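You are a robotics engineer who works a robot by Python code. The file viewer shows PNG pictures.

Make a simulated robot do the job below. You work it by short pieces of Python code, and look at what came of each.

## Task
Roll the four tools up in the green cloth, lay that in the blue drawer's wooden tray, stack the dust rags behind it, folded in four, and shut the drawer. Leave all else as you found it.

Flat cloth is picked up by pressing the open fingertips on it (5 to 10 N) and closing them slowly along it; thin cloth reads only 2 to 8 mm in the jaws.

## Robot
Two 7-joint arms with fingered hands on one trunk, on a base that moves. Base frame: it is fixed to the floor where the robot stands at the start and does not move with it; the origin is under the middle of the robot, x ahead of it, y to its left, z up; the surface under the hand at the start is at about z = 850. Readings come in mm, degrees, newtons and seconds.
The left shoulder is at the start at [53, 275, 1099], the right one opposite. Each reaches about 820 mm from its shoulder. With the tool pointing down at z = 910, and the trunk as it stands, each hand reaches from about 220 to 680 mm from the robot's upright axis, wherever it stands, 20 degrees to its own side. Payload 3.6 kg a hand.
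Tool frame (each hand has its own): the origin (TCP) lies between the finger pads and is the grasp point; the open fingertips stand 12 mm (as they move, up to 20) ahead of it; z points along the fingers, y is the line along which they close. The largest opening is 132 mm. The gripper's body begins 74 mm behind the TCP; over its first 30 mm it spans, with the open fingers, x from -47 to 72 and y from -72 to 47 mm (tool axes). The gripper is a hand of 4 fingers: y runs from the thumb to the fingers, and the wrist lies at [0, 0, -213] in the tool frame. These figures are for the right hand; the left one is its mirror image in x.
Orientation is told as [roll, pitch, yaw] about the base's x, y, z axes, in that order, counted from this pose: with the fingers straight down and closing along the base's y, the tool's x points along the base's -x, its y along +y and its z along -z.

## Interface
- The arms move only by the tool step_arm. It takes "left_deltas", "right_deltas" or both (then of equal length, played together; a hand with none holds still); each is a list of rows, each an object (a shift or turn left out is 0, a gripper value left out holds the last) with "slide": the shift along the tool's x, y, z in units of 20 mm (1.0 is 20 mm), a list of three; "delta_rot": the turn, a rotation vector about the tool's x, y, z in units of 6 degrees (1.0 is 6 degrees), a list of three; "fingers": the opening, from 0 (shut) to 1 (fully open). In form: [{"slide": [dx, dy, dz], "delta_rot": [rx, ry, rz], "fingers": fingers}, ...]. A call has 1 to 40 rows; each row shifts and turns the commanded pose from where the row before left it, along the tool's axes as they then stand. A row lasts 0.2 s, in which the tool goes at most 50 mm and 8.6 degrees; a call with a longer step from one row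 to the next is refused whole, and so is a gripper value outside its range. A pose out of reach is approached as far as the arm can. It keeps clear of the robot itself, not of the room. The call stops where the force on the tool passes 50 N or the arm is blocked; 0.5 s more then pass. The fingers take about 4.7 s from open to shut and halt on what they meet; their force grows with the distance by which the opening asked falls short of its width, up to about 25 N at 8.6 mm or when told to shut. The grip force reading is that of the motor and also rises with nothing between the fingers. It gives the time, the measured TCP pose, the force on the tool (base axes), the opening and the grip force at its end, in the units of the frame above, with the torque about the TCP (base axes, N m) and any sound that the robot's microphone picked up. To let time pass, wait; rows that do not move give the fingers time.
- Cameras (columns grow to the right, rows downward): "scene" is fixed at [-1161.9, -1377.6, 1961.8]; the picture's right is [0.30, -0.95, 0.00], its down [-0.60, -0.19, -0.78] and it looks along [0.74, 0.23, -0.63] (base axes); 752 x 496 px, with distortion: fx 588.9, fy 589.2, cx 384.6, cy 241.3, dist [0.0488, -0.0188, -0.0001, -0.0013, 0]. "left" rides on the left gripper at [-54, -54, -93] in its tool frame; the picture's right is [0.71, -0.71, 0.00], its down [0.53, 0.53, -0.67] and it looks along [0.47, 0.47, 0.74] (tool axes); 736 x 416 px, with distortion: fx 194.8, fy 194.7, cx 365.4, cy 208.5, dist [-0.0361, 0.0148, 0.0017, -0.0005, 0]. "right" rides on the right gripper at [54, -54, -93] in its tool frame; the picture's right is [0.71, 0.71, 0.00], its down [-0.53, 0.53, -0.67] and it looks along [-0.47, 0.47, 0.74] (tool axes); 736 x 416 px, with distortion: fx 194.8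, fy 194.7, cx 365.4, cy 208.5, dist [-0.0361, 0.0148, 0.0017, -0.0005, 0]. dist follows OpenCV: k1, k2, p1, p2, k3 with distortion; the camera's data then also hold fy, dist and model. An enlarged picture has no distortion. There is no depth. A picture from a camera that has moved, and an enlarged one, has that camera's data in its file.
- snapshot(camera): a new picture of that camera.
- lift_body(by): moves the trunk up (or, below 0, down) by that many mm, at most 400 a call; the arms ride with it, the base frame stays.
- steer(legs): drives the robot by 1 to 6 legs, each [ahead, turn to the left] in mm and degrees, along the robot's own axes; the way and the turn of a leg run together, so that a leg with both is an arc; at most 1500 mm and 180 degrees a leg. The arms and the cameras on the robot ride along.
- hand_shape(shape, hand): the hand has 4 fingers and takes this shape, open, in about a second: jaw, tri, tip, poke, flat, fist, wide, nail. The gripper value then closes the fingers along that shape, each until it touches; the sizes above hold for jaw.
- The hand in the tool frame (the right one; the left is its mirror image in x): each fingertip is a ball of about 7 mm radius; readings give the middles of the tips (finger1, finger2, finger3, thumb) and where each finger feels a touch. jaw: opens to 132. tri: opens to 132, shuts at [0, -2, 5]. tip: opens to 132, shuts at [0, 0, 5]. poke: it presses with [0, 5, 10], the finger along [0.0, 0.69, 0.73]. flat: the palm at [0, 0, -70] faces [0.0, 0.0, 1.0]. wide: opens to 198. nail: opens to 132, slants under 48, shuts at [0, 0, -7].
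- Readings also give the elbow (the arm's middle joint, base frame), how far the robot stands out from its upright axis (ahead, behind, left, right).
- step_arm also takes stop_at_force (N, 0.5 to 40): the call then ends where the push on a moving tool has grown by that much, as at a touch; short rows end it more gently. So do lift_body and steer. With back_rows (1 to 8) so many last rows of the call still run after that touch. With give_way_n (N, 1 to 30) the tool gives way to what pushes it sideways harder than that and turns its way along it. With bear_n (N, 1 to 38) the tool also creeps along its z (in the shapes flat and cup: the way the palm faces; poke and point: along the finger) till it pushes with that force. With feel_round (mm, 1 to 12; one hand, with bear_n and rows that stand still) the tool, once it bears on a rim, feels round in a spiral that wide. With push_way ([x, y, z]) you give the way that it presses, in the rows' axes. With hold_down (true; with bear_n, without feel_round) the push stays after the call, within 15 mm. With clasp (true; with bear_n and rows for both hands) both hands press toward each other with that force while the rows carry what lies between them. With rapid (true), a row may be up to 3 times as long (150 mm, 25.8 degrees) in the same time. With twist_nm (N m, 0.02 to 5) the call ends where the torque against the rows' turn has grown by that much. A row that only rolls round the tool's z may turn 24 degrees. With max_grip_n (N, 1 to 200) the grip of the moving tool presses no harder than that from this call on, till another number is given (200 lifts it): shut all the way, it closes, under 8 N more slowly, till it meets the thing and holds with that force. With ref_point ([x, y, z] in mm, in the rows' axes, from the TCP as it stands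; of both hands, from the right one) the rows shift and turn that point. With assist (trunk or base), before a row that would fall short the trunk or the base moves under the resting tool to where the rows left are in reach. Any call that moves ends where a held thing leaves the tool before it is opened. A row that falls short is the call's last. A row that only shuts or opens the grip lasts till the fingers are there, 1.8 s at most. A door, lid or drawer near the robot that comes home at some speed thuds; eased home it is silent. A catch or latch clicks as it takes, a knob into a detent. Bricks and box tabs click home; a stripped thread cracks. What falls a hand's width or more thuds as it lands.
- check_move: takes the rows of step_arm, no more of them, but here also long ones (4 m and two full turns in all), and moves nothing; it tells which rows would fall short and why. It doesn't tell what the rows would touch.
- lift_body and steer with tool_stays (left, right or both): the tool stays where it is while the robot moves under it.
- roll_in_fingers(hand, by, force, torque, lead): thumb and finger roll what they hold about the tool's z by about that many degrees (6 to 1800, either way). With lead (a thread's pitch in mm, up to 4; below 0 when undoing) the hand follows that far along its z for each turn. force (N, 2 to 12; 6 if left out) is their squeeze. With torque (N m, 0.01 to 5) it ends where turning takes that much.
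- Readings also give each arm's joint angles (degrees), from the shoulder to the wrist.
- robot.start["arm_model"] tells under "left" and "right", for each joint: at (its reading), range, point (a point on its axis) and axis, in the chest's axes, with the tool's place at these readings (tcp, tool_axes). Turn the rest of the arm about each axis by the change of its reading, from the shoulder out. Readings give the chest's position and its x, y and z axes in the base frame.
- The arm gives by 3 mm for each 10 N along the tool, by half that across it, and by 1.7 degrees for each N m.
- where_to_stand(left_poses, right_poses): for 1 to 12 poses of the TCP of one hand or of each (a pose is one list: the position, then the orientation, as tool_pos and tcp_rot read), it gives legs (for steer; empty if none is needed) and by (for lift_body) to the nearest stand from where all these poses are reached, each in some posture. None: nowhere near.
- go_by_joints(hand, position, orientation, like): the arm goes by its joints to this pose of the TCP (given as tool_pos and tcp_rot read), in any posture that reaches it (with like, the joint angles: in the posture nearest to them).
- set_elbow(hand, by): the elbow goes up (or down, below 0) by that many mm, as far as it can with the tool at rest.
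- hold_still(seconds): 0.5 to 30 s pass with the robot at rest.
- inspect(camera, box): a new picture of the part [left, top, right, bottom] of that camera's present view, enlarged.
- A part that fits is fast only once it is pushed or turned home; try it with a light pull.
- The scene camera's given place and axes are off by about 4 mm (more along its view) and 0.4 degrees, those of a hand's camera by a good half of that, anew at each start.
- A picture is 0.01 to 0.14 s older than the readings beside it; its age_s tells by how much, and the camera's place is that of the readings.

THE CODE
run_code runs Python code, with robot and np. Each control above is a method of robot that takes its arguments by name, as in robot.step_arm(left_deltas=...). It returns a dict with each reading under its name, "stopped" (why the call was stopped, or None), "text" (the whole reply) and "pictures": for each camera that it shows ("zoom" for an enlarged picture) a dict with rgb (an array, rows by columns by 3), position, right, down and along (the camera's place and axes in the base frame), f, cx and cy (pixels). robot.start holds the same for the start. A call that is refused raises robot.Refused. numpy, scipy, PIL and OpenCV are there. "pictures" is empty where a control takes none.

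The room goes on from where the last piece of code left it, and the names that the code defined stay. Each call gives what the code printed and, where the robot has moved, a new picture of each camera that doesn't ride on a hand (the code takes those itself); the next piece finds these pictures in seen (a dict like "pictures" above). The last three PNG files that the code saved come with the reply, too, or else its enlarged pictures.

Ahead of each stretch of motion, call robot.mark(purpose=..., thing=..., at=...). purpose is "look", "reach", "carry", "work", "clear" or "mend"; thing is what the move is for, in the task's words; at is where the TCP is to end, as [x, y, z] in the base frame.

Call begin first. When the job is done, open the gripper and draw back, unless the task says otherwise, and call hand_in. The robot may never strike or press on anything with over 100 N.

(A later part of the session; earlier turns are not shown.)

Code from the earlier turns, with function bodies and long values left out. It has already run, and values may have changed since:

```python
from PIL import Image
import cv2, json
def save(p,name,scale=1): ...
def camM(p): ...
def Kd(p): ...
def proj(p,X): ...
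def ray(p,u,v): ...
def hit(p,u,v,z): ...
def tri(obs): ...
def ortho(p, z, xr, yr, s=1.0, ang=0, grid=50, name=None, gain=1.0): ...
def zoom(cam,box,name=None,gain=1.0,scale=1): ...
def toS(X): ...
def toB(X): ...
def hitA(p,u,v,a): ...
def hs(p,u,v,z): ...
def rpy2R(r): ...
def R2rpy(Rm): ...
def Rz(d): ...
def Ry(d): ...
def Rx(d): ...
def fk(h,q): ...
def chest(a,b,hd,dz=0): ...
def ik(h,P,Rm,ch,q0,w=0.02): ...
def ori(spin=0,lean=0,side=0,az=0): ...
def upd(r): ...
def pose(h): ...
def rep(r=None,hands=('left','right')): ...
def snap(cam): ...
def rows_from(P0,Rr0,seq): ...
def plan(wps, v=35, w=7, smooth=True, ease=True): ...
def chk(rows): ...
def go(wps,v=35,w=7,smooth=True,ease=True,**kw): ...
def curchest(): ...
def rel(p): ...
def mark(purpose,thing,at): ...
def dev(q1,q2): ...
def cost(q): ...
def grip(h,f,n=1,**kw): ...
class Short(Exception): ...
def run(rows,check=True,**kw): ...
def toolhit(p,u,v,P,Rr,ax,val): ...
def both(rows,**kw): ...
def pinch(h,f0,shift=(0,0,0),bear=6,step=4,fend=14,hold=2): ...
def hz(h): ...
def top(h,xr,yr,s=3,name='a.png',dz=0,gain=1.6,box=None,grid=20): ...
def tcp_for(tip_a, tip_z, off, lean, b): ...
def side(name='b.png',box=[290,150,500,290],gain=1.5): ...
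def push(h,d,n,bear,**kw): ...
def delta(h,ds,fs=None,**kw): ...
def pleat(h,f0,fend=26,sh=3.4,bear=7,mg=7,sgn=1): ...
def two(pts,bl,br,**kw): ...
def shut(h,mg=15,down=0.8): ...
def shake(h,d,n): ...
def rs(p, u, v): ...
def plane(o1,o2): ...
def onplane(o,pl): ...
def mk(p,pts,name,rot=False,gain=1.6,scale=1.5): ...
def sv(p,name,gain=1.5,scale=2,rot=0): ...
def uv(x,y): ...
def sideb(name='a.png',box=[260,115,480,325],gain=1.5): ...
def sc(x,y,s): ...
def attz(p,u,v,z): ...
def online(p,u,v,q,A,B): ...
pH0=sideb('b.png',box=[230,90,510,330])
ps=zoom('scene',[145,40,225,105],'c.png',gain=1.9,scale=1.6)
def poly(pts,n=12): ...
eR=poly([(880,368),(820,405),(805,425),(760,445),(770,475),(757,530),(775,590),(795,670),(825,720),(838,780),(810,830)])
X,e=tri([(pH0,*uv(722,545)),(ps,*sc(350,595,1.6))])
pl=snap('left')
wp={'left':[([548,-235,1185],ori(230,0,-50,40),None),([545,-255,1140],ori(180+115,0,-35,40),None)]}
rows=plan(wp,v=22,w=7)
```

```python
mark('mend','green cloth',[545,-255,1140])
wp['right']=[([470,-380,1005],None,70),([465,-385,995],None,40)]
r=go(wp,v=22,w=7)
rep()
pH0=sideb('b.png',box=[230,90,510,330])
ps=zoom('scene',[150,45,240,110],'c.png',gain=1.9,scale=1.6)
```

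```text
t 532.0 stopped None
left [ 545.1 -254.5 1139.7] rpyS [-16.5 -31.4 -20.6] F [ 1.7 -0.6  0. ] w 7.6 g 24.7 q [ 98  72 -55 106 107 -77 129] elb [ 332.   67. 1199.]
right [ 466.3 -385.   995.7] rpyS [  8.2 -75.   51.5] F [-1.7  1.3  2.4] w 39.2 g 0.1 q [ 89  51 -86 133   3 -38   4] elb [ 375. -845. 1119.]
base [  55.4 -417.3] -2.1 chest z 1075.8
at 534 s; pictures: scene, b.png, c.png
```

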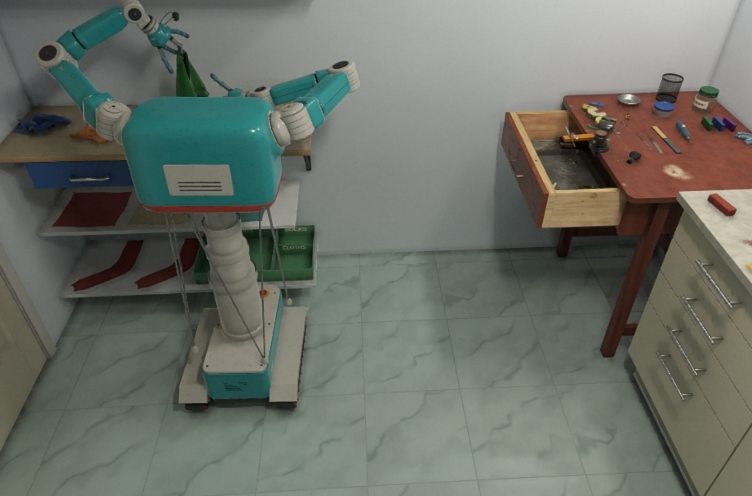

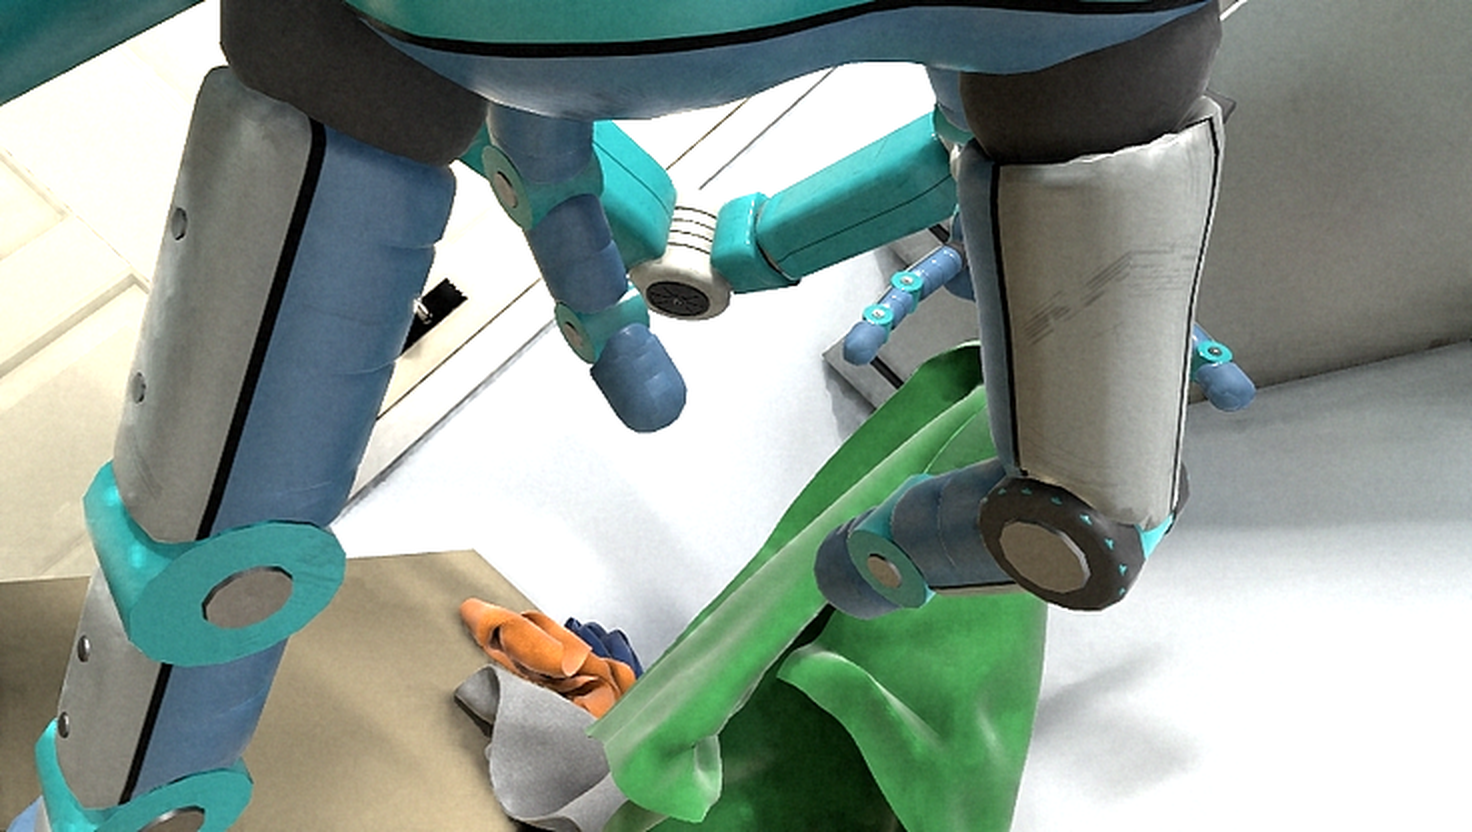

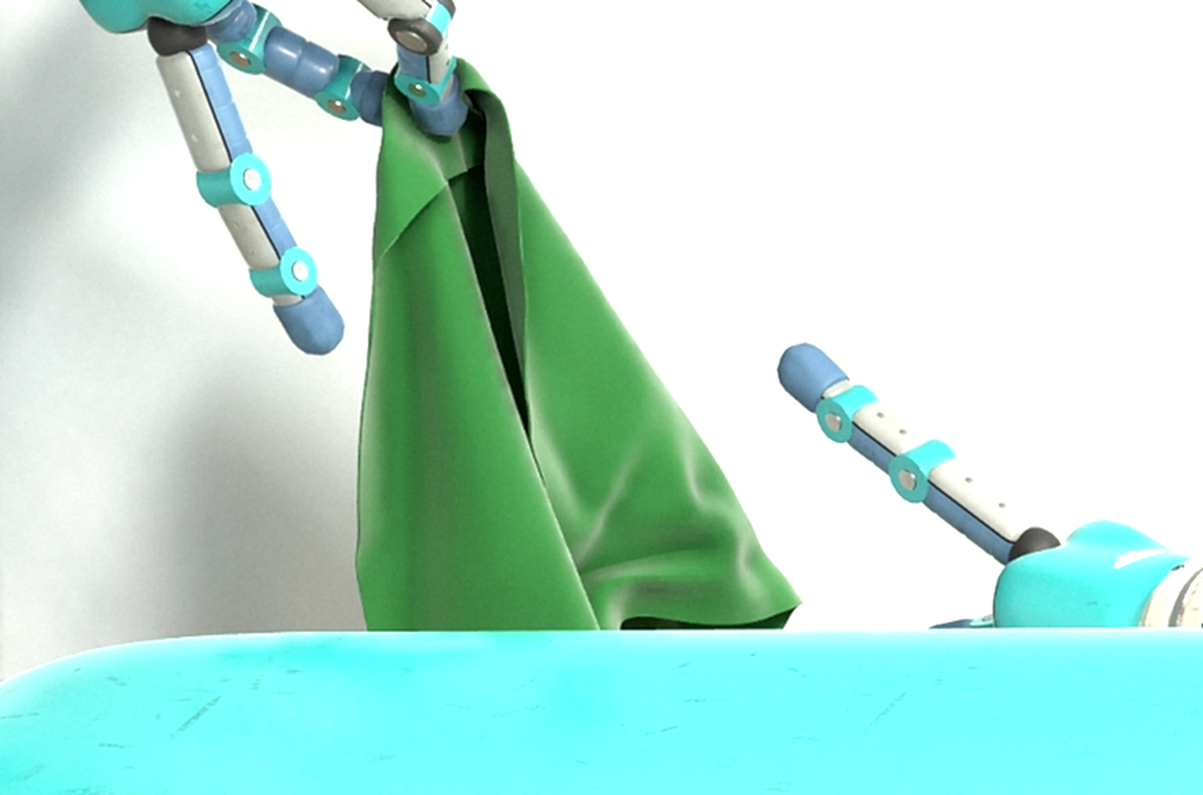

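```python
def vcam(p,T,f=900,W=1100,H=800,name=None,gain=1.5,up=(0,0,1)):
    c=np.array(p['position'],float);al=toB(np.array(T,float))-c;al/=np.linalg.norm(al)
    rt=np.cross(al,toB(np.array(up,float)));rt/=np.linalg.norm(rt);dn=np.cross(al,rt)
    u,v=np.meshgrid(np.arange(W),np.arange(H));D=al+((u-W/2)/f)[...,None]*rt+((v-H/2)/f)[...,None]*dn
    uvs=np.asarray(proj(p,(c+300*D).reshape(-1,3))).reshape(H,W,2).astype(np.float32)
    im=cv2.remap(p['rgb'],uvs[...,0],uvs[...,1],cv2.INTER_CUBIC)
    q={'rgb':im,'position':c,'right':rt,'down':dn,'along':al,'f':f,'cx':W/2,'cy':H/2}
    if name: Image.fromarray(np.clip(im*gain,0,255).astype(np.uint8)).save(name)
    return q
def look(h,T,half=45,name='a.png',gain=1.5,up=(0,0,1),f=None):
    p=snap(h);u,v=proj(p,toB(np.array(T,float)))[0];H,W=p['rgb'].shape[:2]
    box=[max(0,u-half*1.6),max(0,v-half),min(W,u+half*1.6),min(H,v+half)]
    z=zoom(h,[int(x) for x in box]);return vcam(z,T,f=f or 400*p['f']/half,name=name,gain=gain,up=up)
v0=look('right',[530,-285,975],half=60,name='a.png')
mark('mend','green cloth',[500,-335,985])
r=go({'right':[([492,-338,988],ori(88,0,78,-38),36)]},v=16)
v1=look('right',[530,-285,975],half=70,name='b.png')
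```

```text
at 537 s; pictures: scene, a.png, b.png
```

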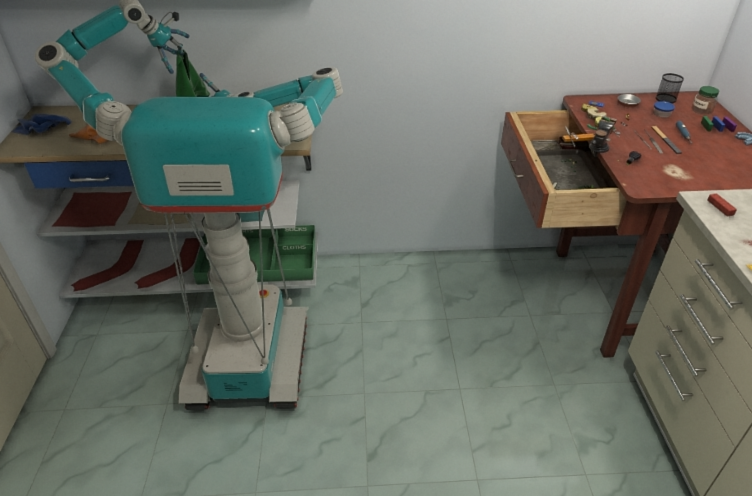

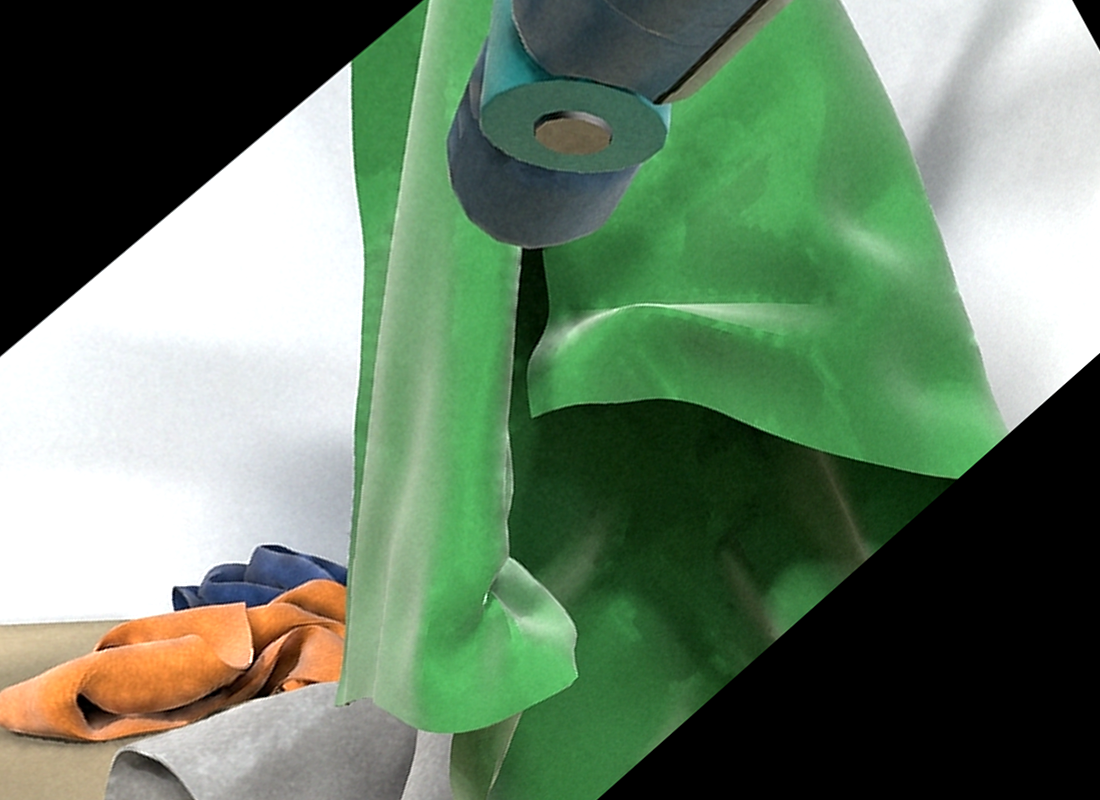

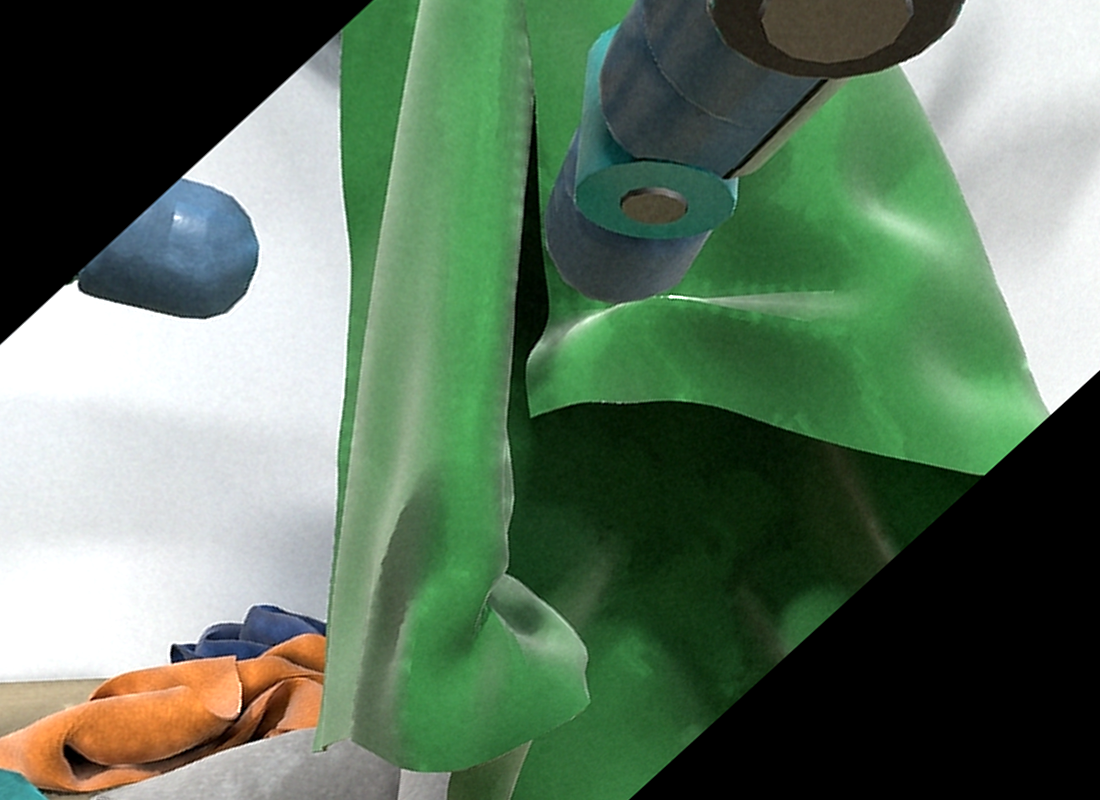

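```python
print(v0['position'],v1['position'])
for nm,a,b in [('corner',(532,417),(530,417)),('ILcorner',(337,706),(314,751)),('kink',(508,556),(506,573)),('ILr',(578,677),(590,703))]:
    X,e=tri([(v0,*a),(v1,*b)]);print(nm,toS(X).round(),np.round(e,2))
ps=zoom('scene',[170,70,225,105],'c.png',gain=1.9,scale=1.6)
for t in range(100,200,15):
    c,rr=ray(v1,530,417);X=c+rr*t;print(t,toS(X).round(),(proj(ps,X)[0]*1.6).round())
pl=snap('left');sv(pl,'a.png',gain=2)
```

```text
[ 605.6 -308.6  965.7] [ 598.4 -257.7  952.9]
corner [ 526. -286.  972.] [0.1 0.1]
ILcorner [ 507. -195.  907.] [0.1 0.1]
kink [ 523. -285.  948.] [0.2 0.2]
ILr [ 524. -317.  932.] [0. 0.]
100 [ 502. -357.  964.] [985. 741.]
115 [ 507. -343.  965.] [904. 721.]
130 [ 512. -329.  967.] [823. 702.]
145 [ 517. -314.  969.] [743. 682.]
160 [ 521. -300.  970.] [662. 662.]
175 [ 526. -286.  972.] [582. 643.]
190 [ 531. -272.  974.] [502. 623.]
at 537 s; pictures: c.png, a.png
```

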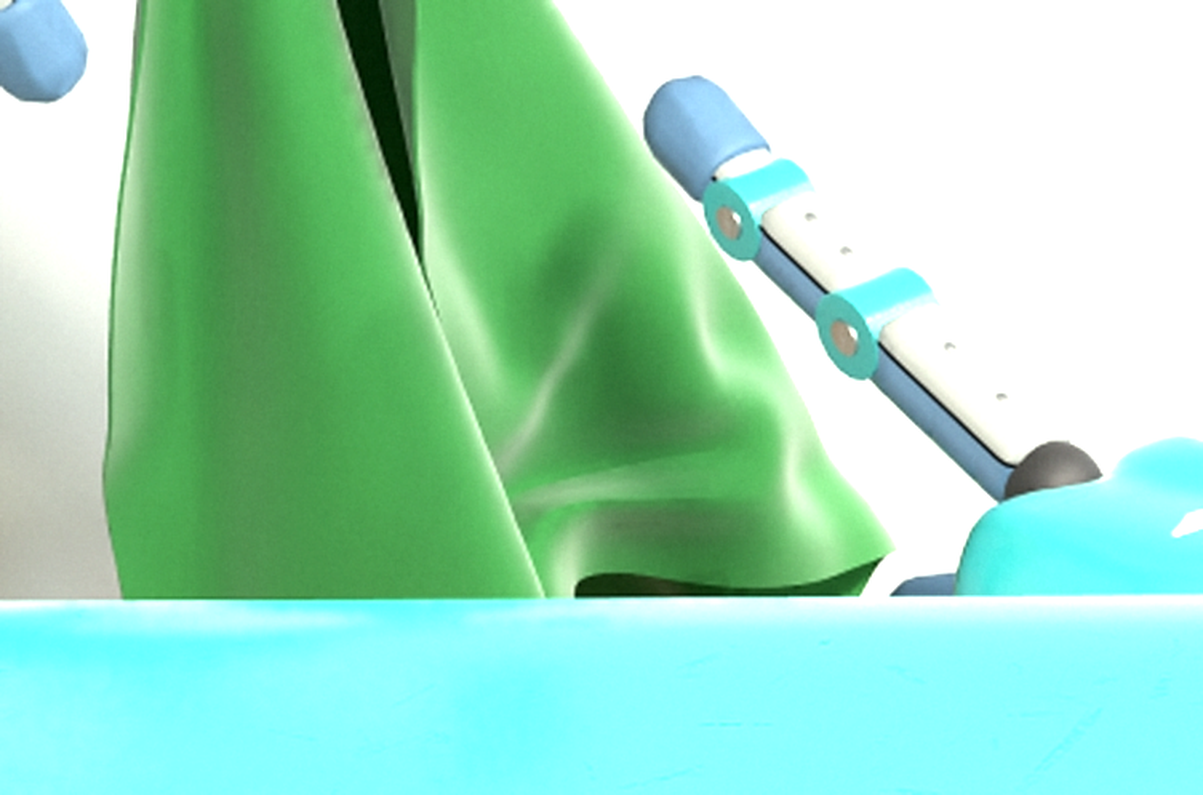

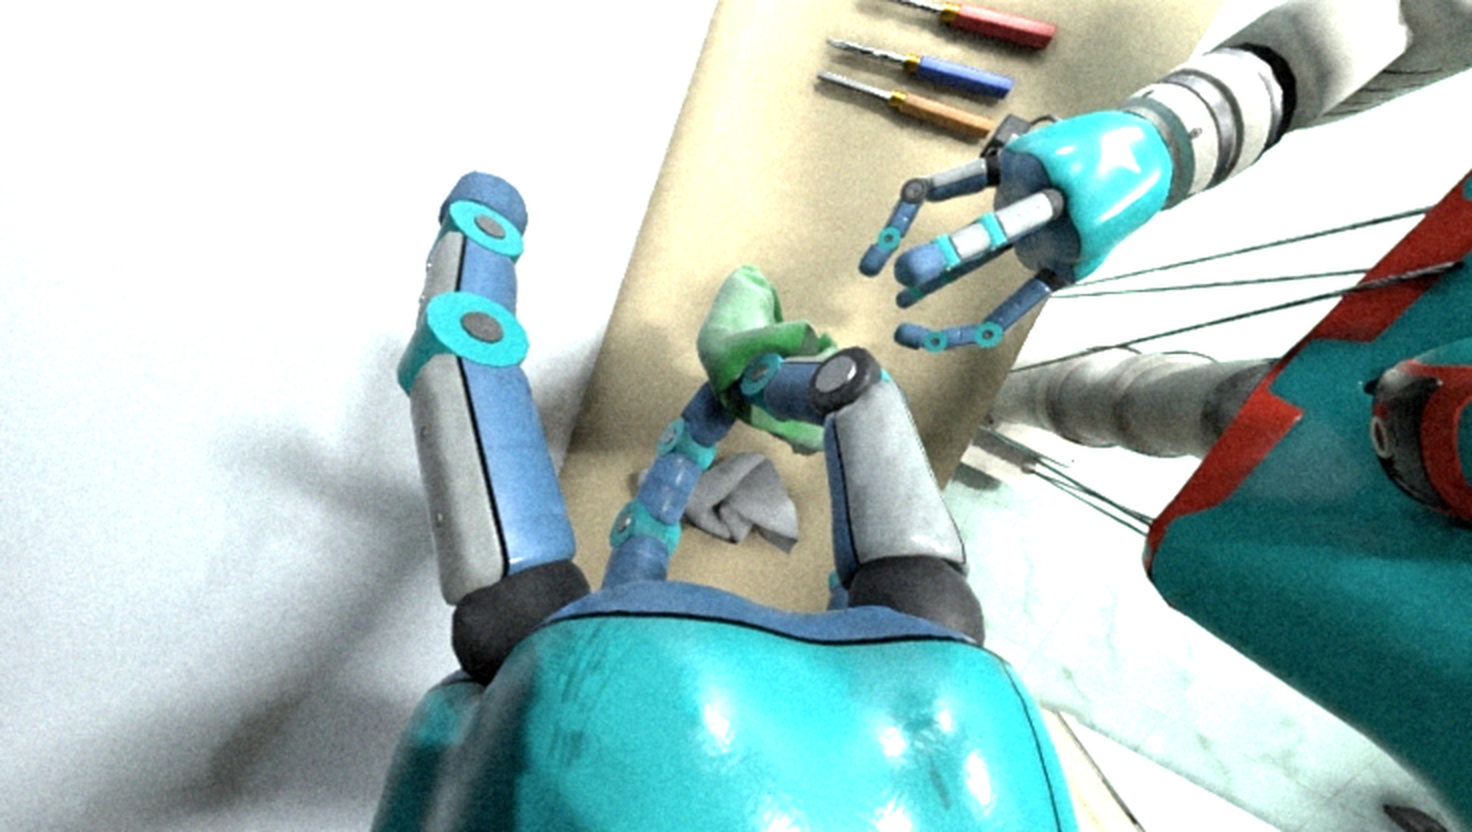

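```python
eV=poly([(530,417),(560,405),(600,402),(665,401),(720,408),(800,436),(900,464),(985,475)],20)
for q in [(576,595),(585,578),(625,573),(700,582),(780,586),(840,574)]:
    res=[(tri([(v1,*x),(ps,*sc(*q,1.6))]),x) for x in eV]
    res.sort(key=lambda t:t[0][1][0]);print('edge',q,[(x.round(),toS(X).round(),round(e[0],1)) for (X,e),x in res[:1]])
    print('   ',[toS(online(ps,*sc(*q,1.6),v1,a,b)).round() for a,b in [((530,417),(560,405)),((600,402),(665,401)),((720,408),(900,464))]])
for q in [(540,497),(600,490),(700,470)]:
    print('ridge',toS(tri([(v1,660,300),(ps,*sc(*q,1.6))])[0]).round(),tri([(v1,660,300),(ps,*sc(*q,1.6))])[1])
pl=zoom('left',[335,120,445,240],'a.png',gain=1.5,scale=2)
```

```text
edge (576, 595) [(array([596., 402.]), array([ 539., -283.,  975.]), 0.0)]
    [array([ 403., -454.,  976.]), array([ 405., -454.,  975.]), array([ 386., -452.,  984.])]
edge (585, 578) [(array([629., 402.]), array([ 544., -284.,  975.]), 0.0)]
    [array([ 406., -456.,  978.]), array([ 410., -456.,  975.]), array([ 398., -455.,  981.])]
edge (625, 573) [(array([662., 401.]), array([ 547., -290.,  975.]), 0.1)]
    [array([ 404., -463.,  978.]), array([ 411., -463.,  975.]), array([ 404., -463.,  978.])]
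edge (700, 582) [(array([698., 405.]), array([ 547., -302.,  973.]), 0.0)]
    [array([ 397., -474.,  977.]), array([ 405., -475.,  974.]), array([ 405., -475.,  974.])]
edge (780, 586) [(array([780., 429.]), array([ 554., -314.,  969.]), 0.0)]
    [array([ 391., -486.,  977.]), array([ 402., -487.,  972.]), array([ 408., -488.,  969.])]
edge (840, 574) [(array([900., 464.]), array([ 570., -320.,  963.]), 0.0)]
    [array([ 389., -496.,  978.]), array([ 404., -498.,  971.]), array([ 421., -500.,  963.])]
ridge [ 550. -279.  991.] [3.3279410073623192, 3.32794100736216]
ridge [ 547. -289.  991.] [0.7890253708763951, 0.7890253708764743]
ridge [ 543. -305.  991.] [4.082069171816241, 4.082069171816111]
at 537 s; pictures: a.png
```

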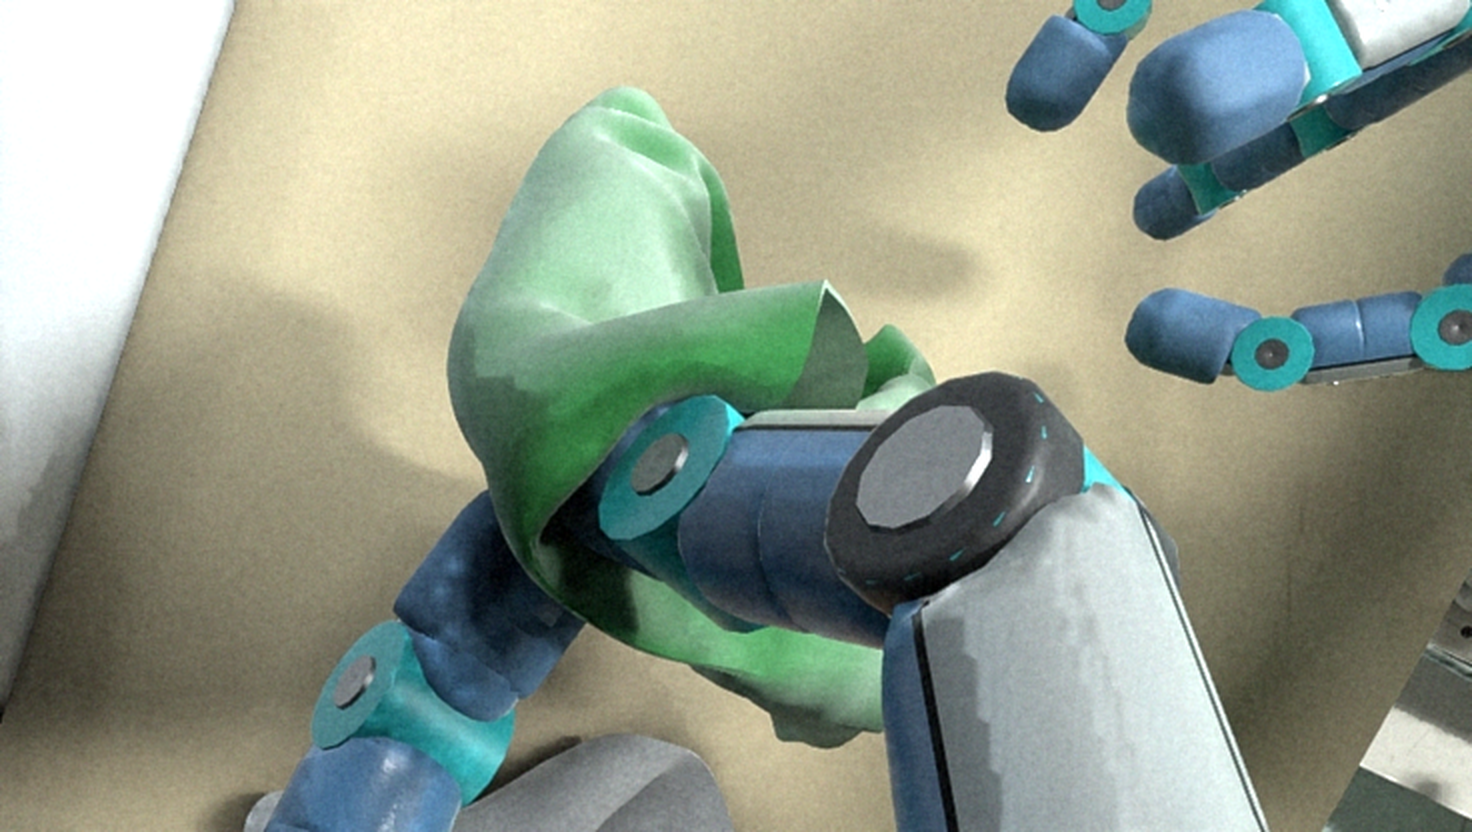

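```python
Rg=ori(0,0,90,-32);f=toS(Rg[:,2]);G=np.array([540,-284,982.])-4*f
mark('mend','green cloth',list(G))
r=go({'right':[(list(G-28*f),Rg,32)]},v=14,w=7)
rep(hands=['right'])
v2=look('right',[538,-286,982],half=60,name='b.png')
pl=zoom('left',[335,120,445,240],'a.png',gain=1.5,scale=2)
```

```text
t 540.4 stopped None
right [ 523.2 -310.9  982.6] rpyS [ 89.7   0.1 -31.8] F [-1.8  1.2  2.4] w 31.7 g 0.1 q [ 53  22 -55 111   6 -30  47] elb [ 344. -762.  903.]
base [  55.5 -417.3] -2.1 chest z 1077.2
at 540 s; pictures: scene, b.png, a.png
```

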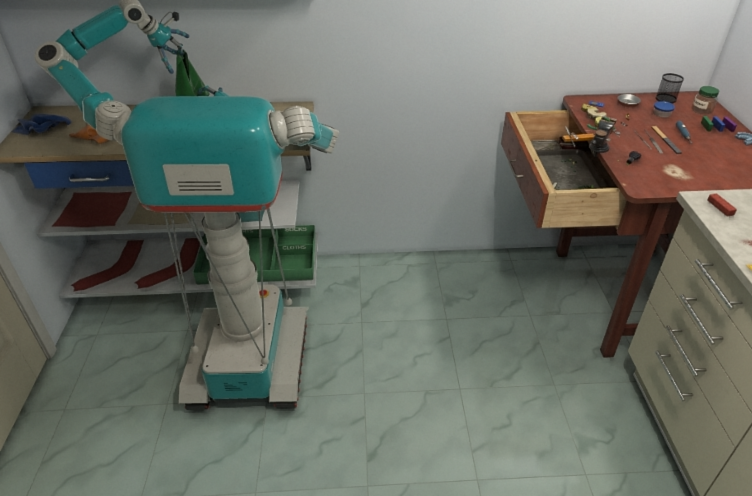

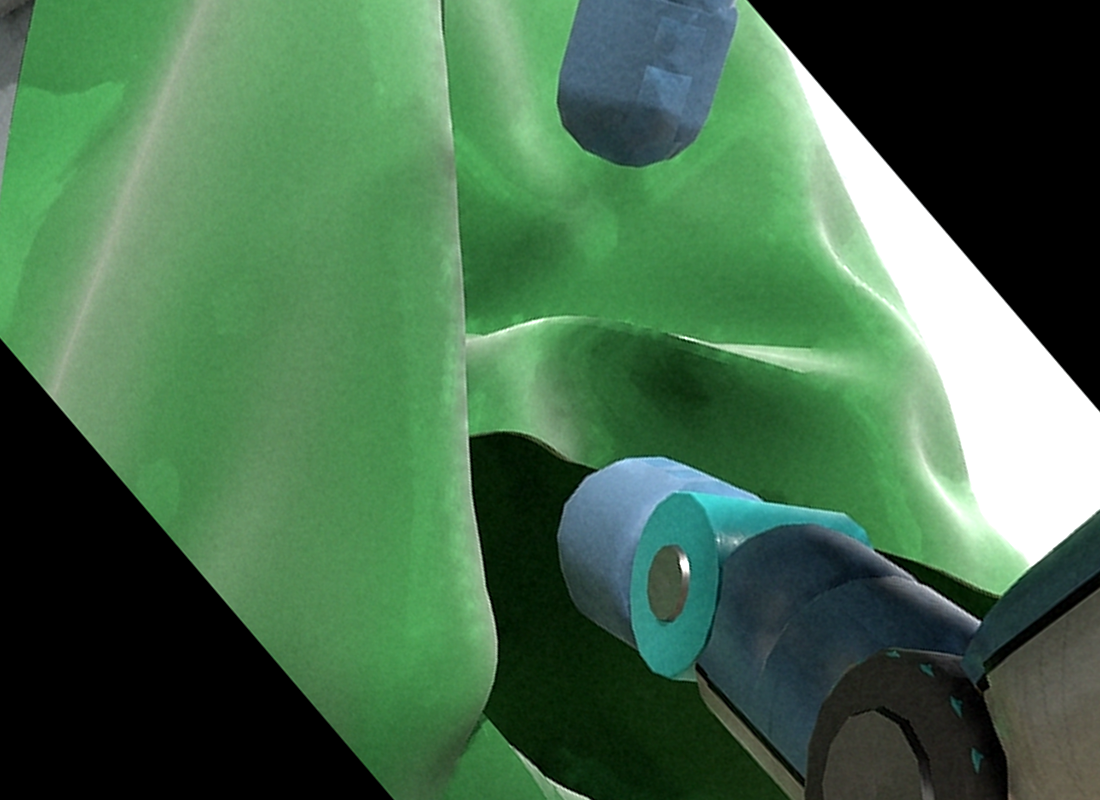

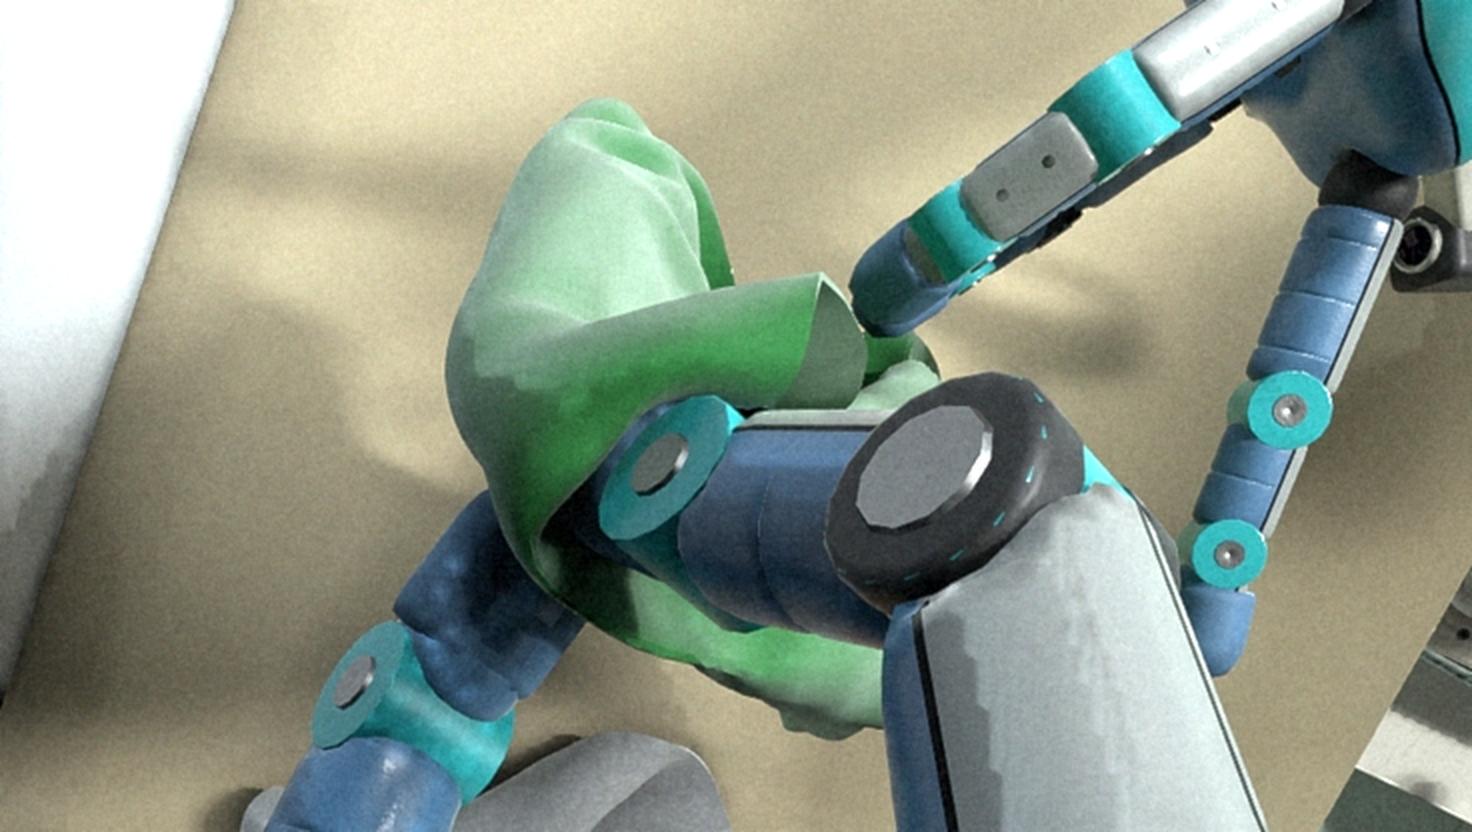

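```python
def epi(pa,pts,pb,polyb):
    out=[]
    for q in pts:
        res=[(tri([(pa,*q),(pb,*x)]),x) for x in polyb];(X,e),x=min(res,key=lambda t:t[0][1][0]);print(q,x.round(),toS(X).round(),round(e[0],1));out.append(toS(X))
    return out
_=epi(v2,[(470,436),(510,432),(560,455),(595,467),(880,550),(995,597)],v1,eV)
rV=poly([(528,365),(560,333),(620,305),(670,297),(750,302),(840,318)],20)
_=epi(v2,[(468,340),(520,324),(565,317),(650,330),(730,347),(800,372)],v1,rV)
il=poly([(535,95),(520,280),(505,430),(512,500),(506,573)],20)
_=epi(v2,[(450,100),(465,340),(470,470),(495,640),(483,713)],v1,il)
r=upd(robot.set_elbow(hand='right',by=90));rep(hands=['right'])
```

```text
(470, 436) [530. 417.] [ 526. -285.  973.] 1.2
(510, 432) [530. 417.] [ 524. -291.  972.] 0.8
(560, 455) [592. 403.] [ 536. -289.  974.] 0.0
(595, 467) [629. 402.] [ 542. -289.  975.] 0.0
(880, 550) [830. 444.] [ 564. -312.  967.] 0.0
(995, 597) [942. 470.] [ 577. -320.  963.] 0.0
(468, 340) [560. 333.] [ 534. -278.  988.] 1.2
(520, 324) [560. 333.] [ 530. -288.  986.] 1.2
(565, 317) [560. 333.] [ 527. -296.  985.] 0.8
(650, 330) [658. 299.] [ 544. -295.  990.] 0.0
(730, 347) [718. 300.] [ 552. -301.  989.] 0.1
(800, 372) [782. 308.] [ 560. -306.  988.] 0.0
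(450, 100) [530. 150.] [ 529. -278. 1019.] 0.2
(465, 340) [514. 340.] [ 524. -285.  984.] 0.0
(470, 470) [505. 434.] [ 522. -288.  969.] 0.0
(495, 640) [508. 544.] [ 521. -292.  952.] 0.0
(483, 713) [506. 573.] [ 521. -290.  947.] 1.0
t 541.7 stopped None
right [ 522.6 -310.3  982.2] rpyS [ 89.6   0.  -31.7] F [-1.9  1.   2.3] w 31.7 g 0.1 q [ 71  31 -74 112 -18 -33  90] elb [ 388. -780.  996.]
base [  55.4 -417.3] -2.1 chest z 1075.7
at 542 s; pictures: scene
```

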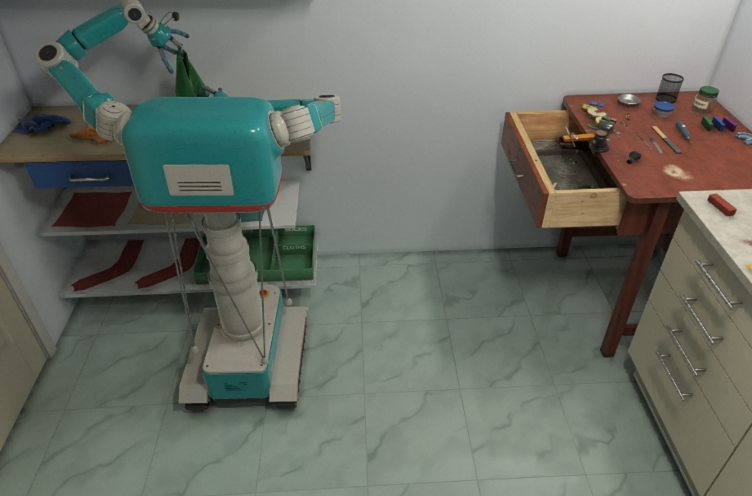

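```python
G=np.array([542,-283,982.])-4*f
r=go({'right':[(list(G),Rg,30)]},v=12)
v3=look('right',[538,-286,982],half=60,name='a.png')
r=grip('right',0,n=2,max_grip_n=18)
t=np.array(r['right_fingertips']);print(t.round(1),r['right_grasp_force'],r['right_gripper_width'])
v4=look('right',[538,-286,982],half=60,name='b.png')
pl=zoom('left',[335,120,445,240],'c.png',gain=1.5,scale=1.5)
```

```text
[[ 78.3   0.4   2.4]
 [ -0.1   4.5   8.8]
 [-77.3  -0.1   2.9]
 [ -0.8  -3.6   5.8]] 18.0 0.0
at 547 s; pictures: scene, a.png, b.png, c.png
```

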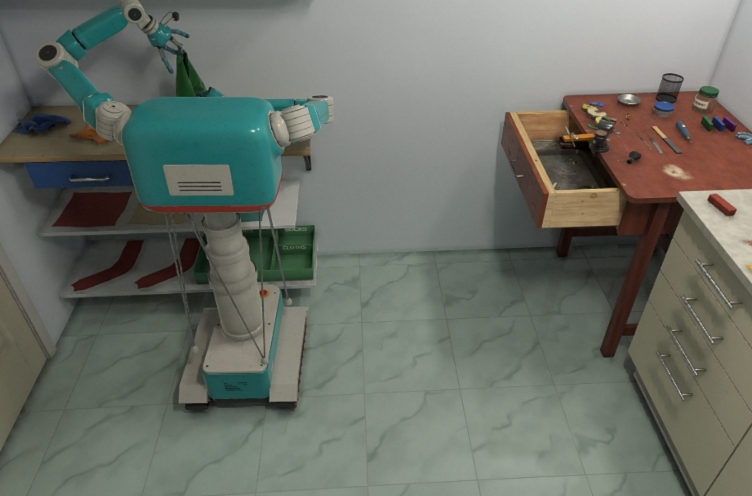

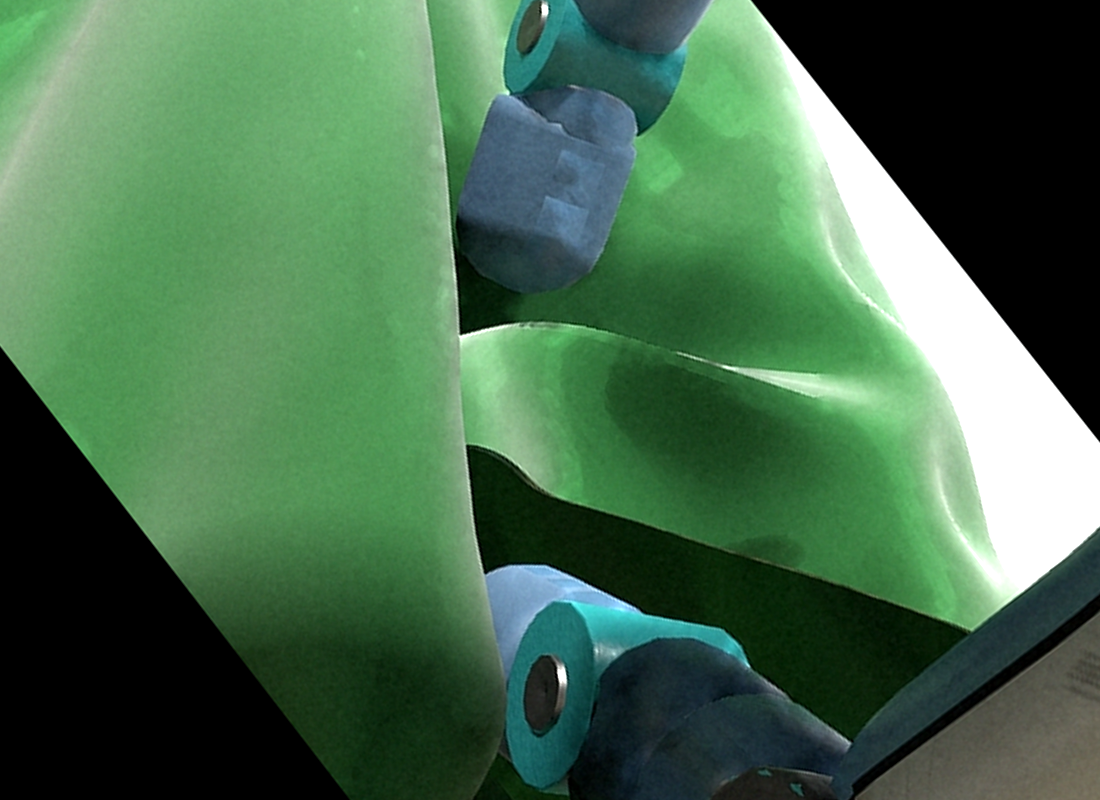

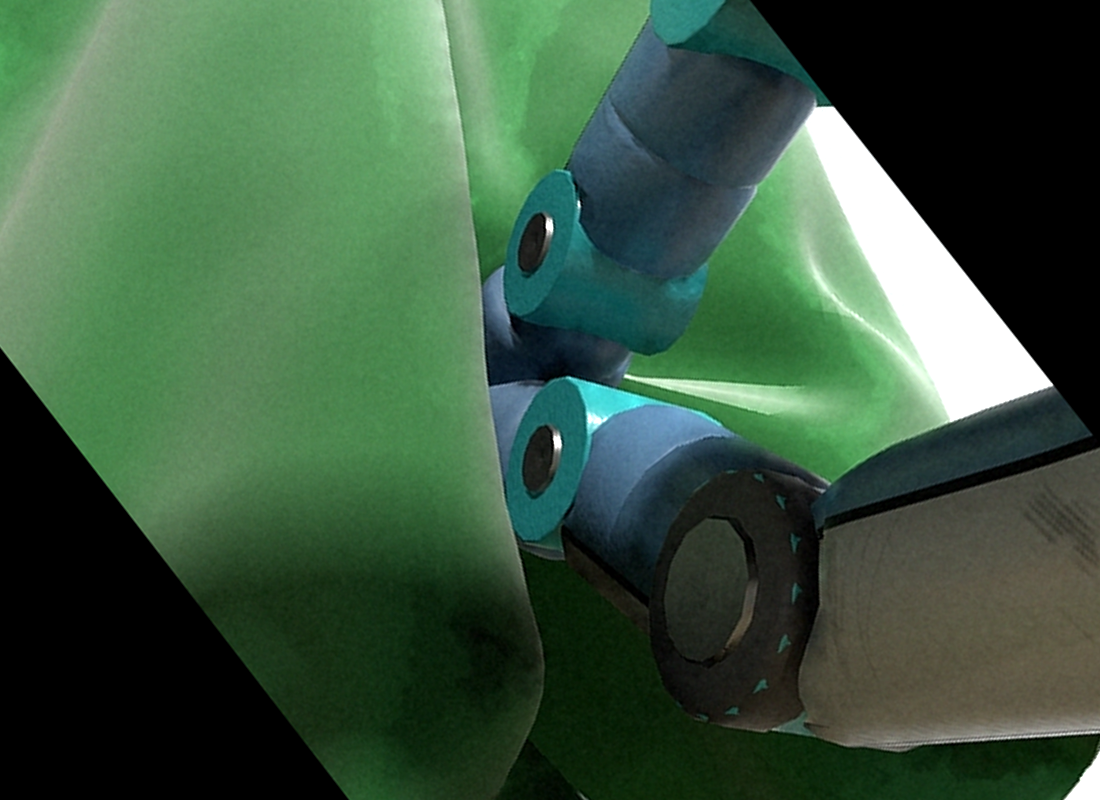

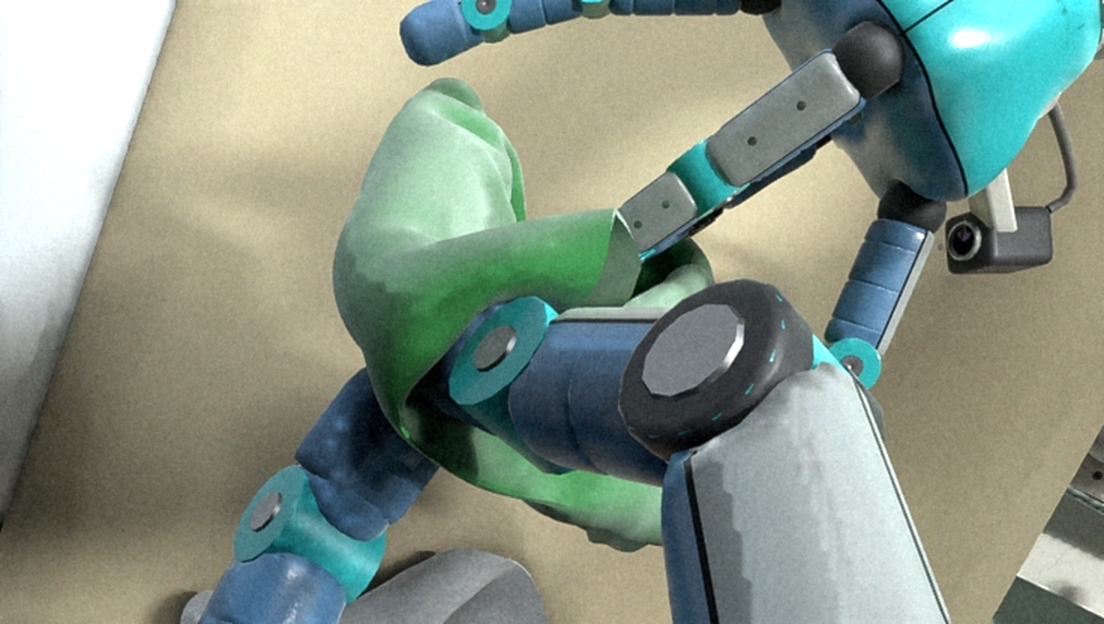

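```python
Rg=ori(0,0,98,-32);f=toS(Rg[:,2]);yv=toS(Rg[:,1])
def tcp_thumb(T,op,Rg):  # TCP such that the thumb tip's middle is at T
    return np.array(T,float)+toS(Rg[:,1])*(op/2+7)-toS(Rg[:,2])*4
r=go({'right':[(list(G-22*f+[0,0,5]),None,40),(list(tcp_thumb([531,-303,956],78,Rg)),Rg,78)]},v=5,w=3)
r=grip('right',78)
rep(hands=['right'])
v3=look('right',[538,-286,982],half=60,name='a.png')
```

```text
t 550.0 stopped None
right [ 525.  -311.8 1000.9] rpyS [ 98.    0.  -32.3] F [-1.8  1.5  2.5] w 77.4 g 0.1 q [ 63  28 -68 110 -30 -30  92] elb [ 372. -776.  955.]
base [  55.4 -417.3] -2.1 chest z 1076.8
at 550 s; pictures: scene, a.png
```

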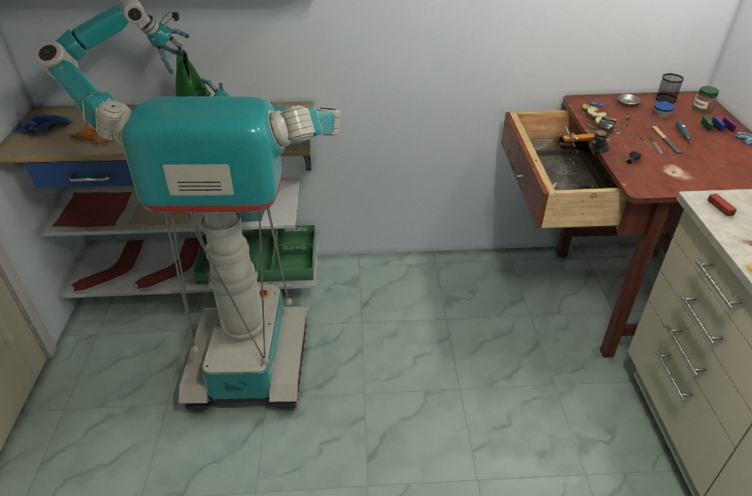

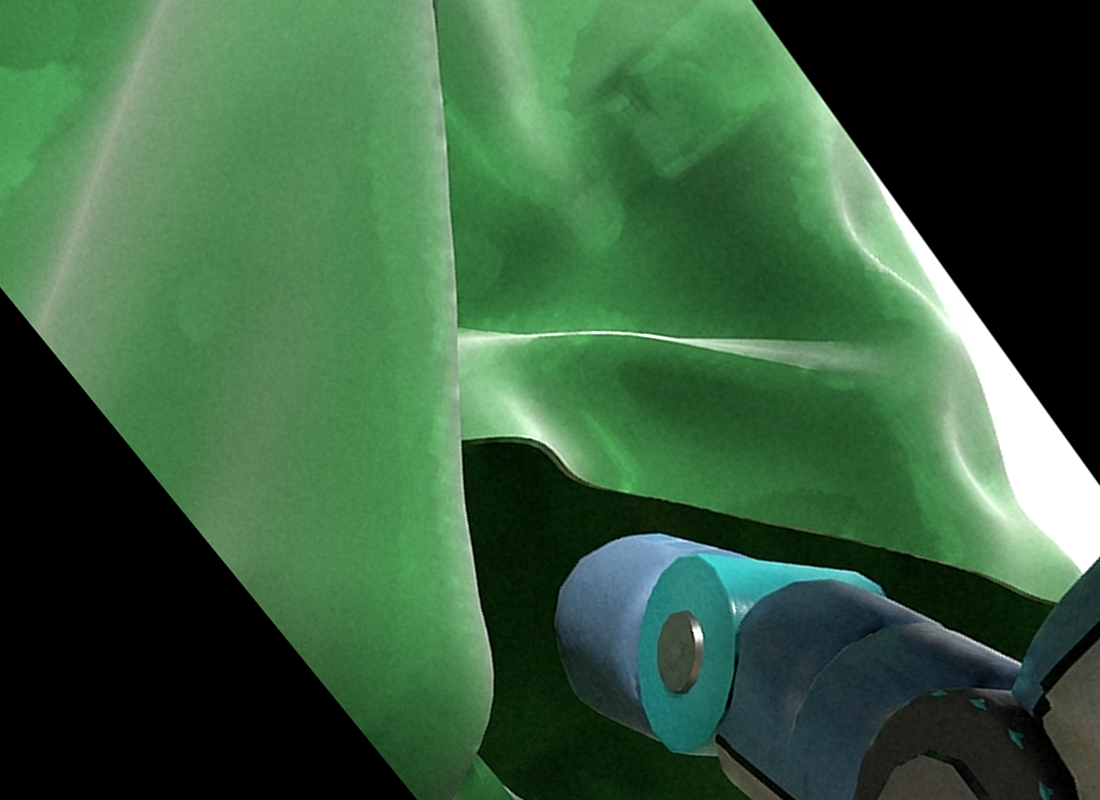

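```python
r=go({'right':[(list(tcp_thumb([550,-268,956],78,Rg)),Rg,78),(list(tcp_thumb([549,-271,984],78,Rg)),Rg,78)]},v=9,smooth=False)
rep(hands=['right'])
v3=look('right',[545,-280,990],half=70,name='a.png')
pl=zoom('left',[335,120,445,240],'c.png',gain=1.5,scale=1.5)
```

```text
t 552.3 stopped None
right [ 544.  -279.8 1029.1] rpyS [ 98.1  -0.3 -31.9] F [-1.9  1.4  2.1] w 77.4 g 0.0 q [ 70  24 -68 104 -26 -29  93] elb [ 391. -745.  982.]
base [  55.5 -417.3] -2.1 chest z 1076.1
at 553 s; pictures: scene, a.png, c.png
```

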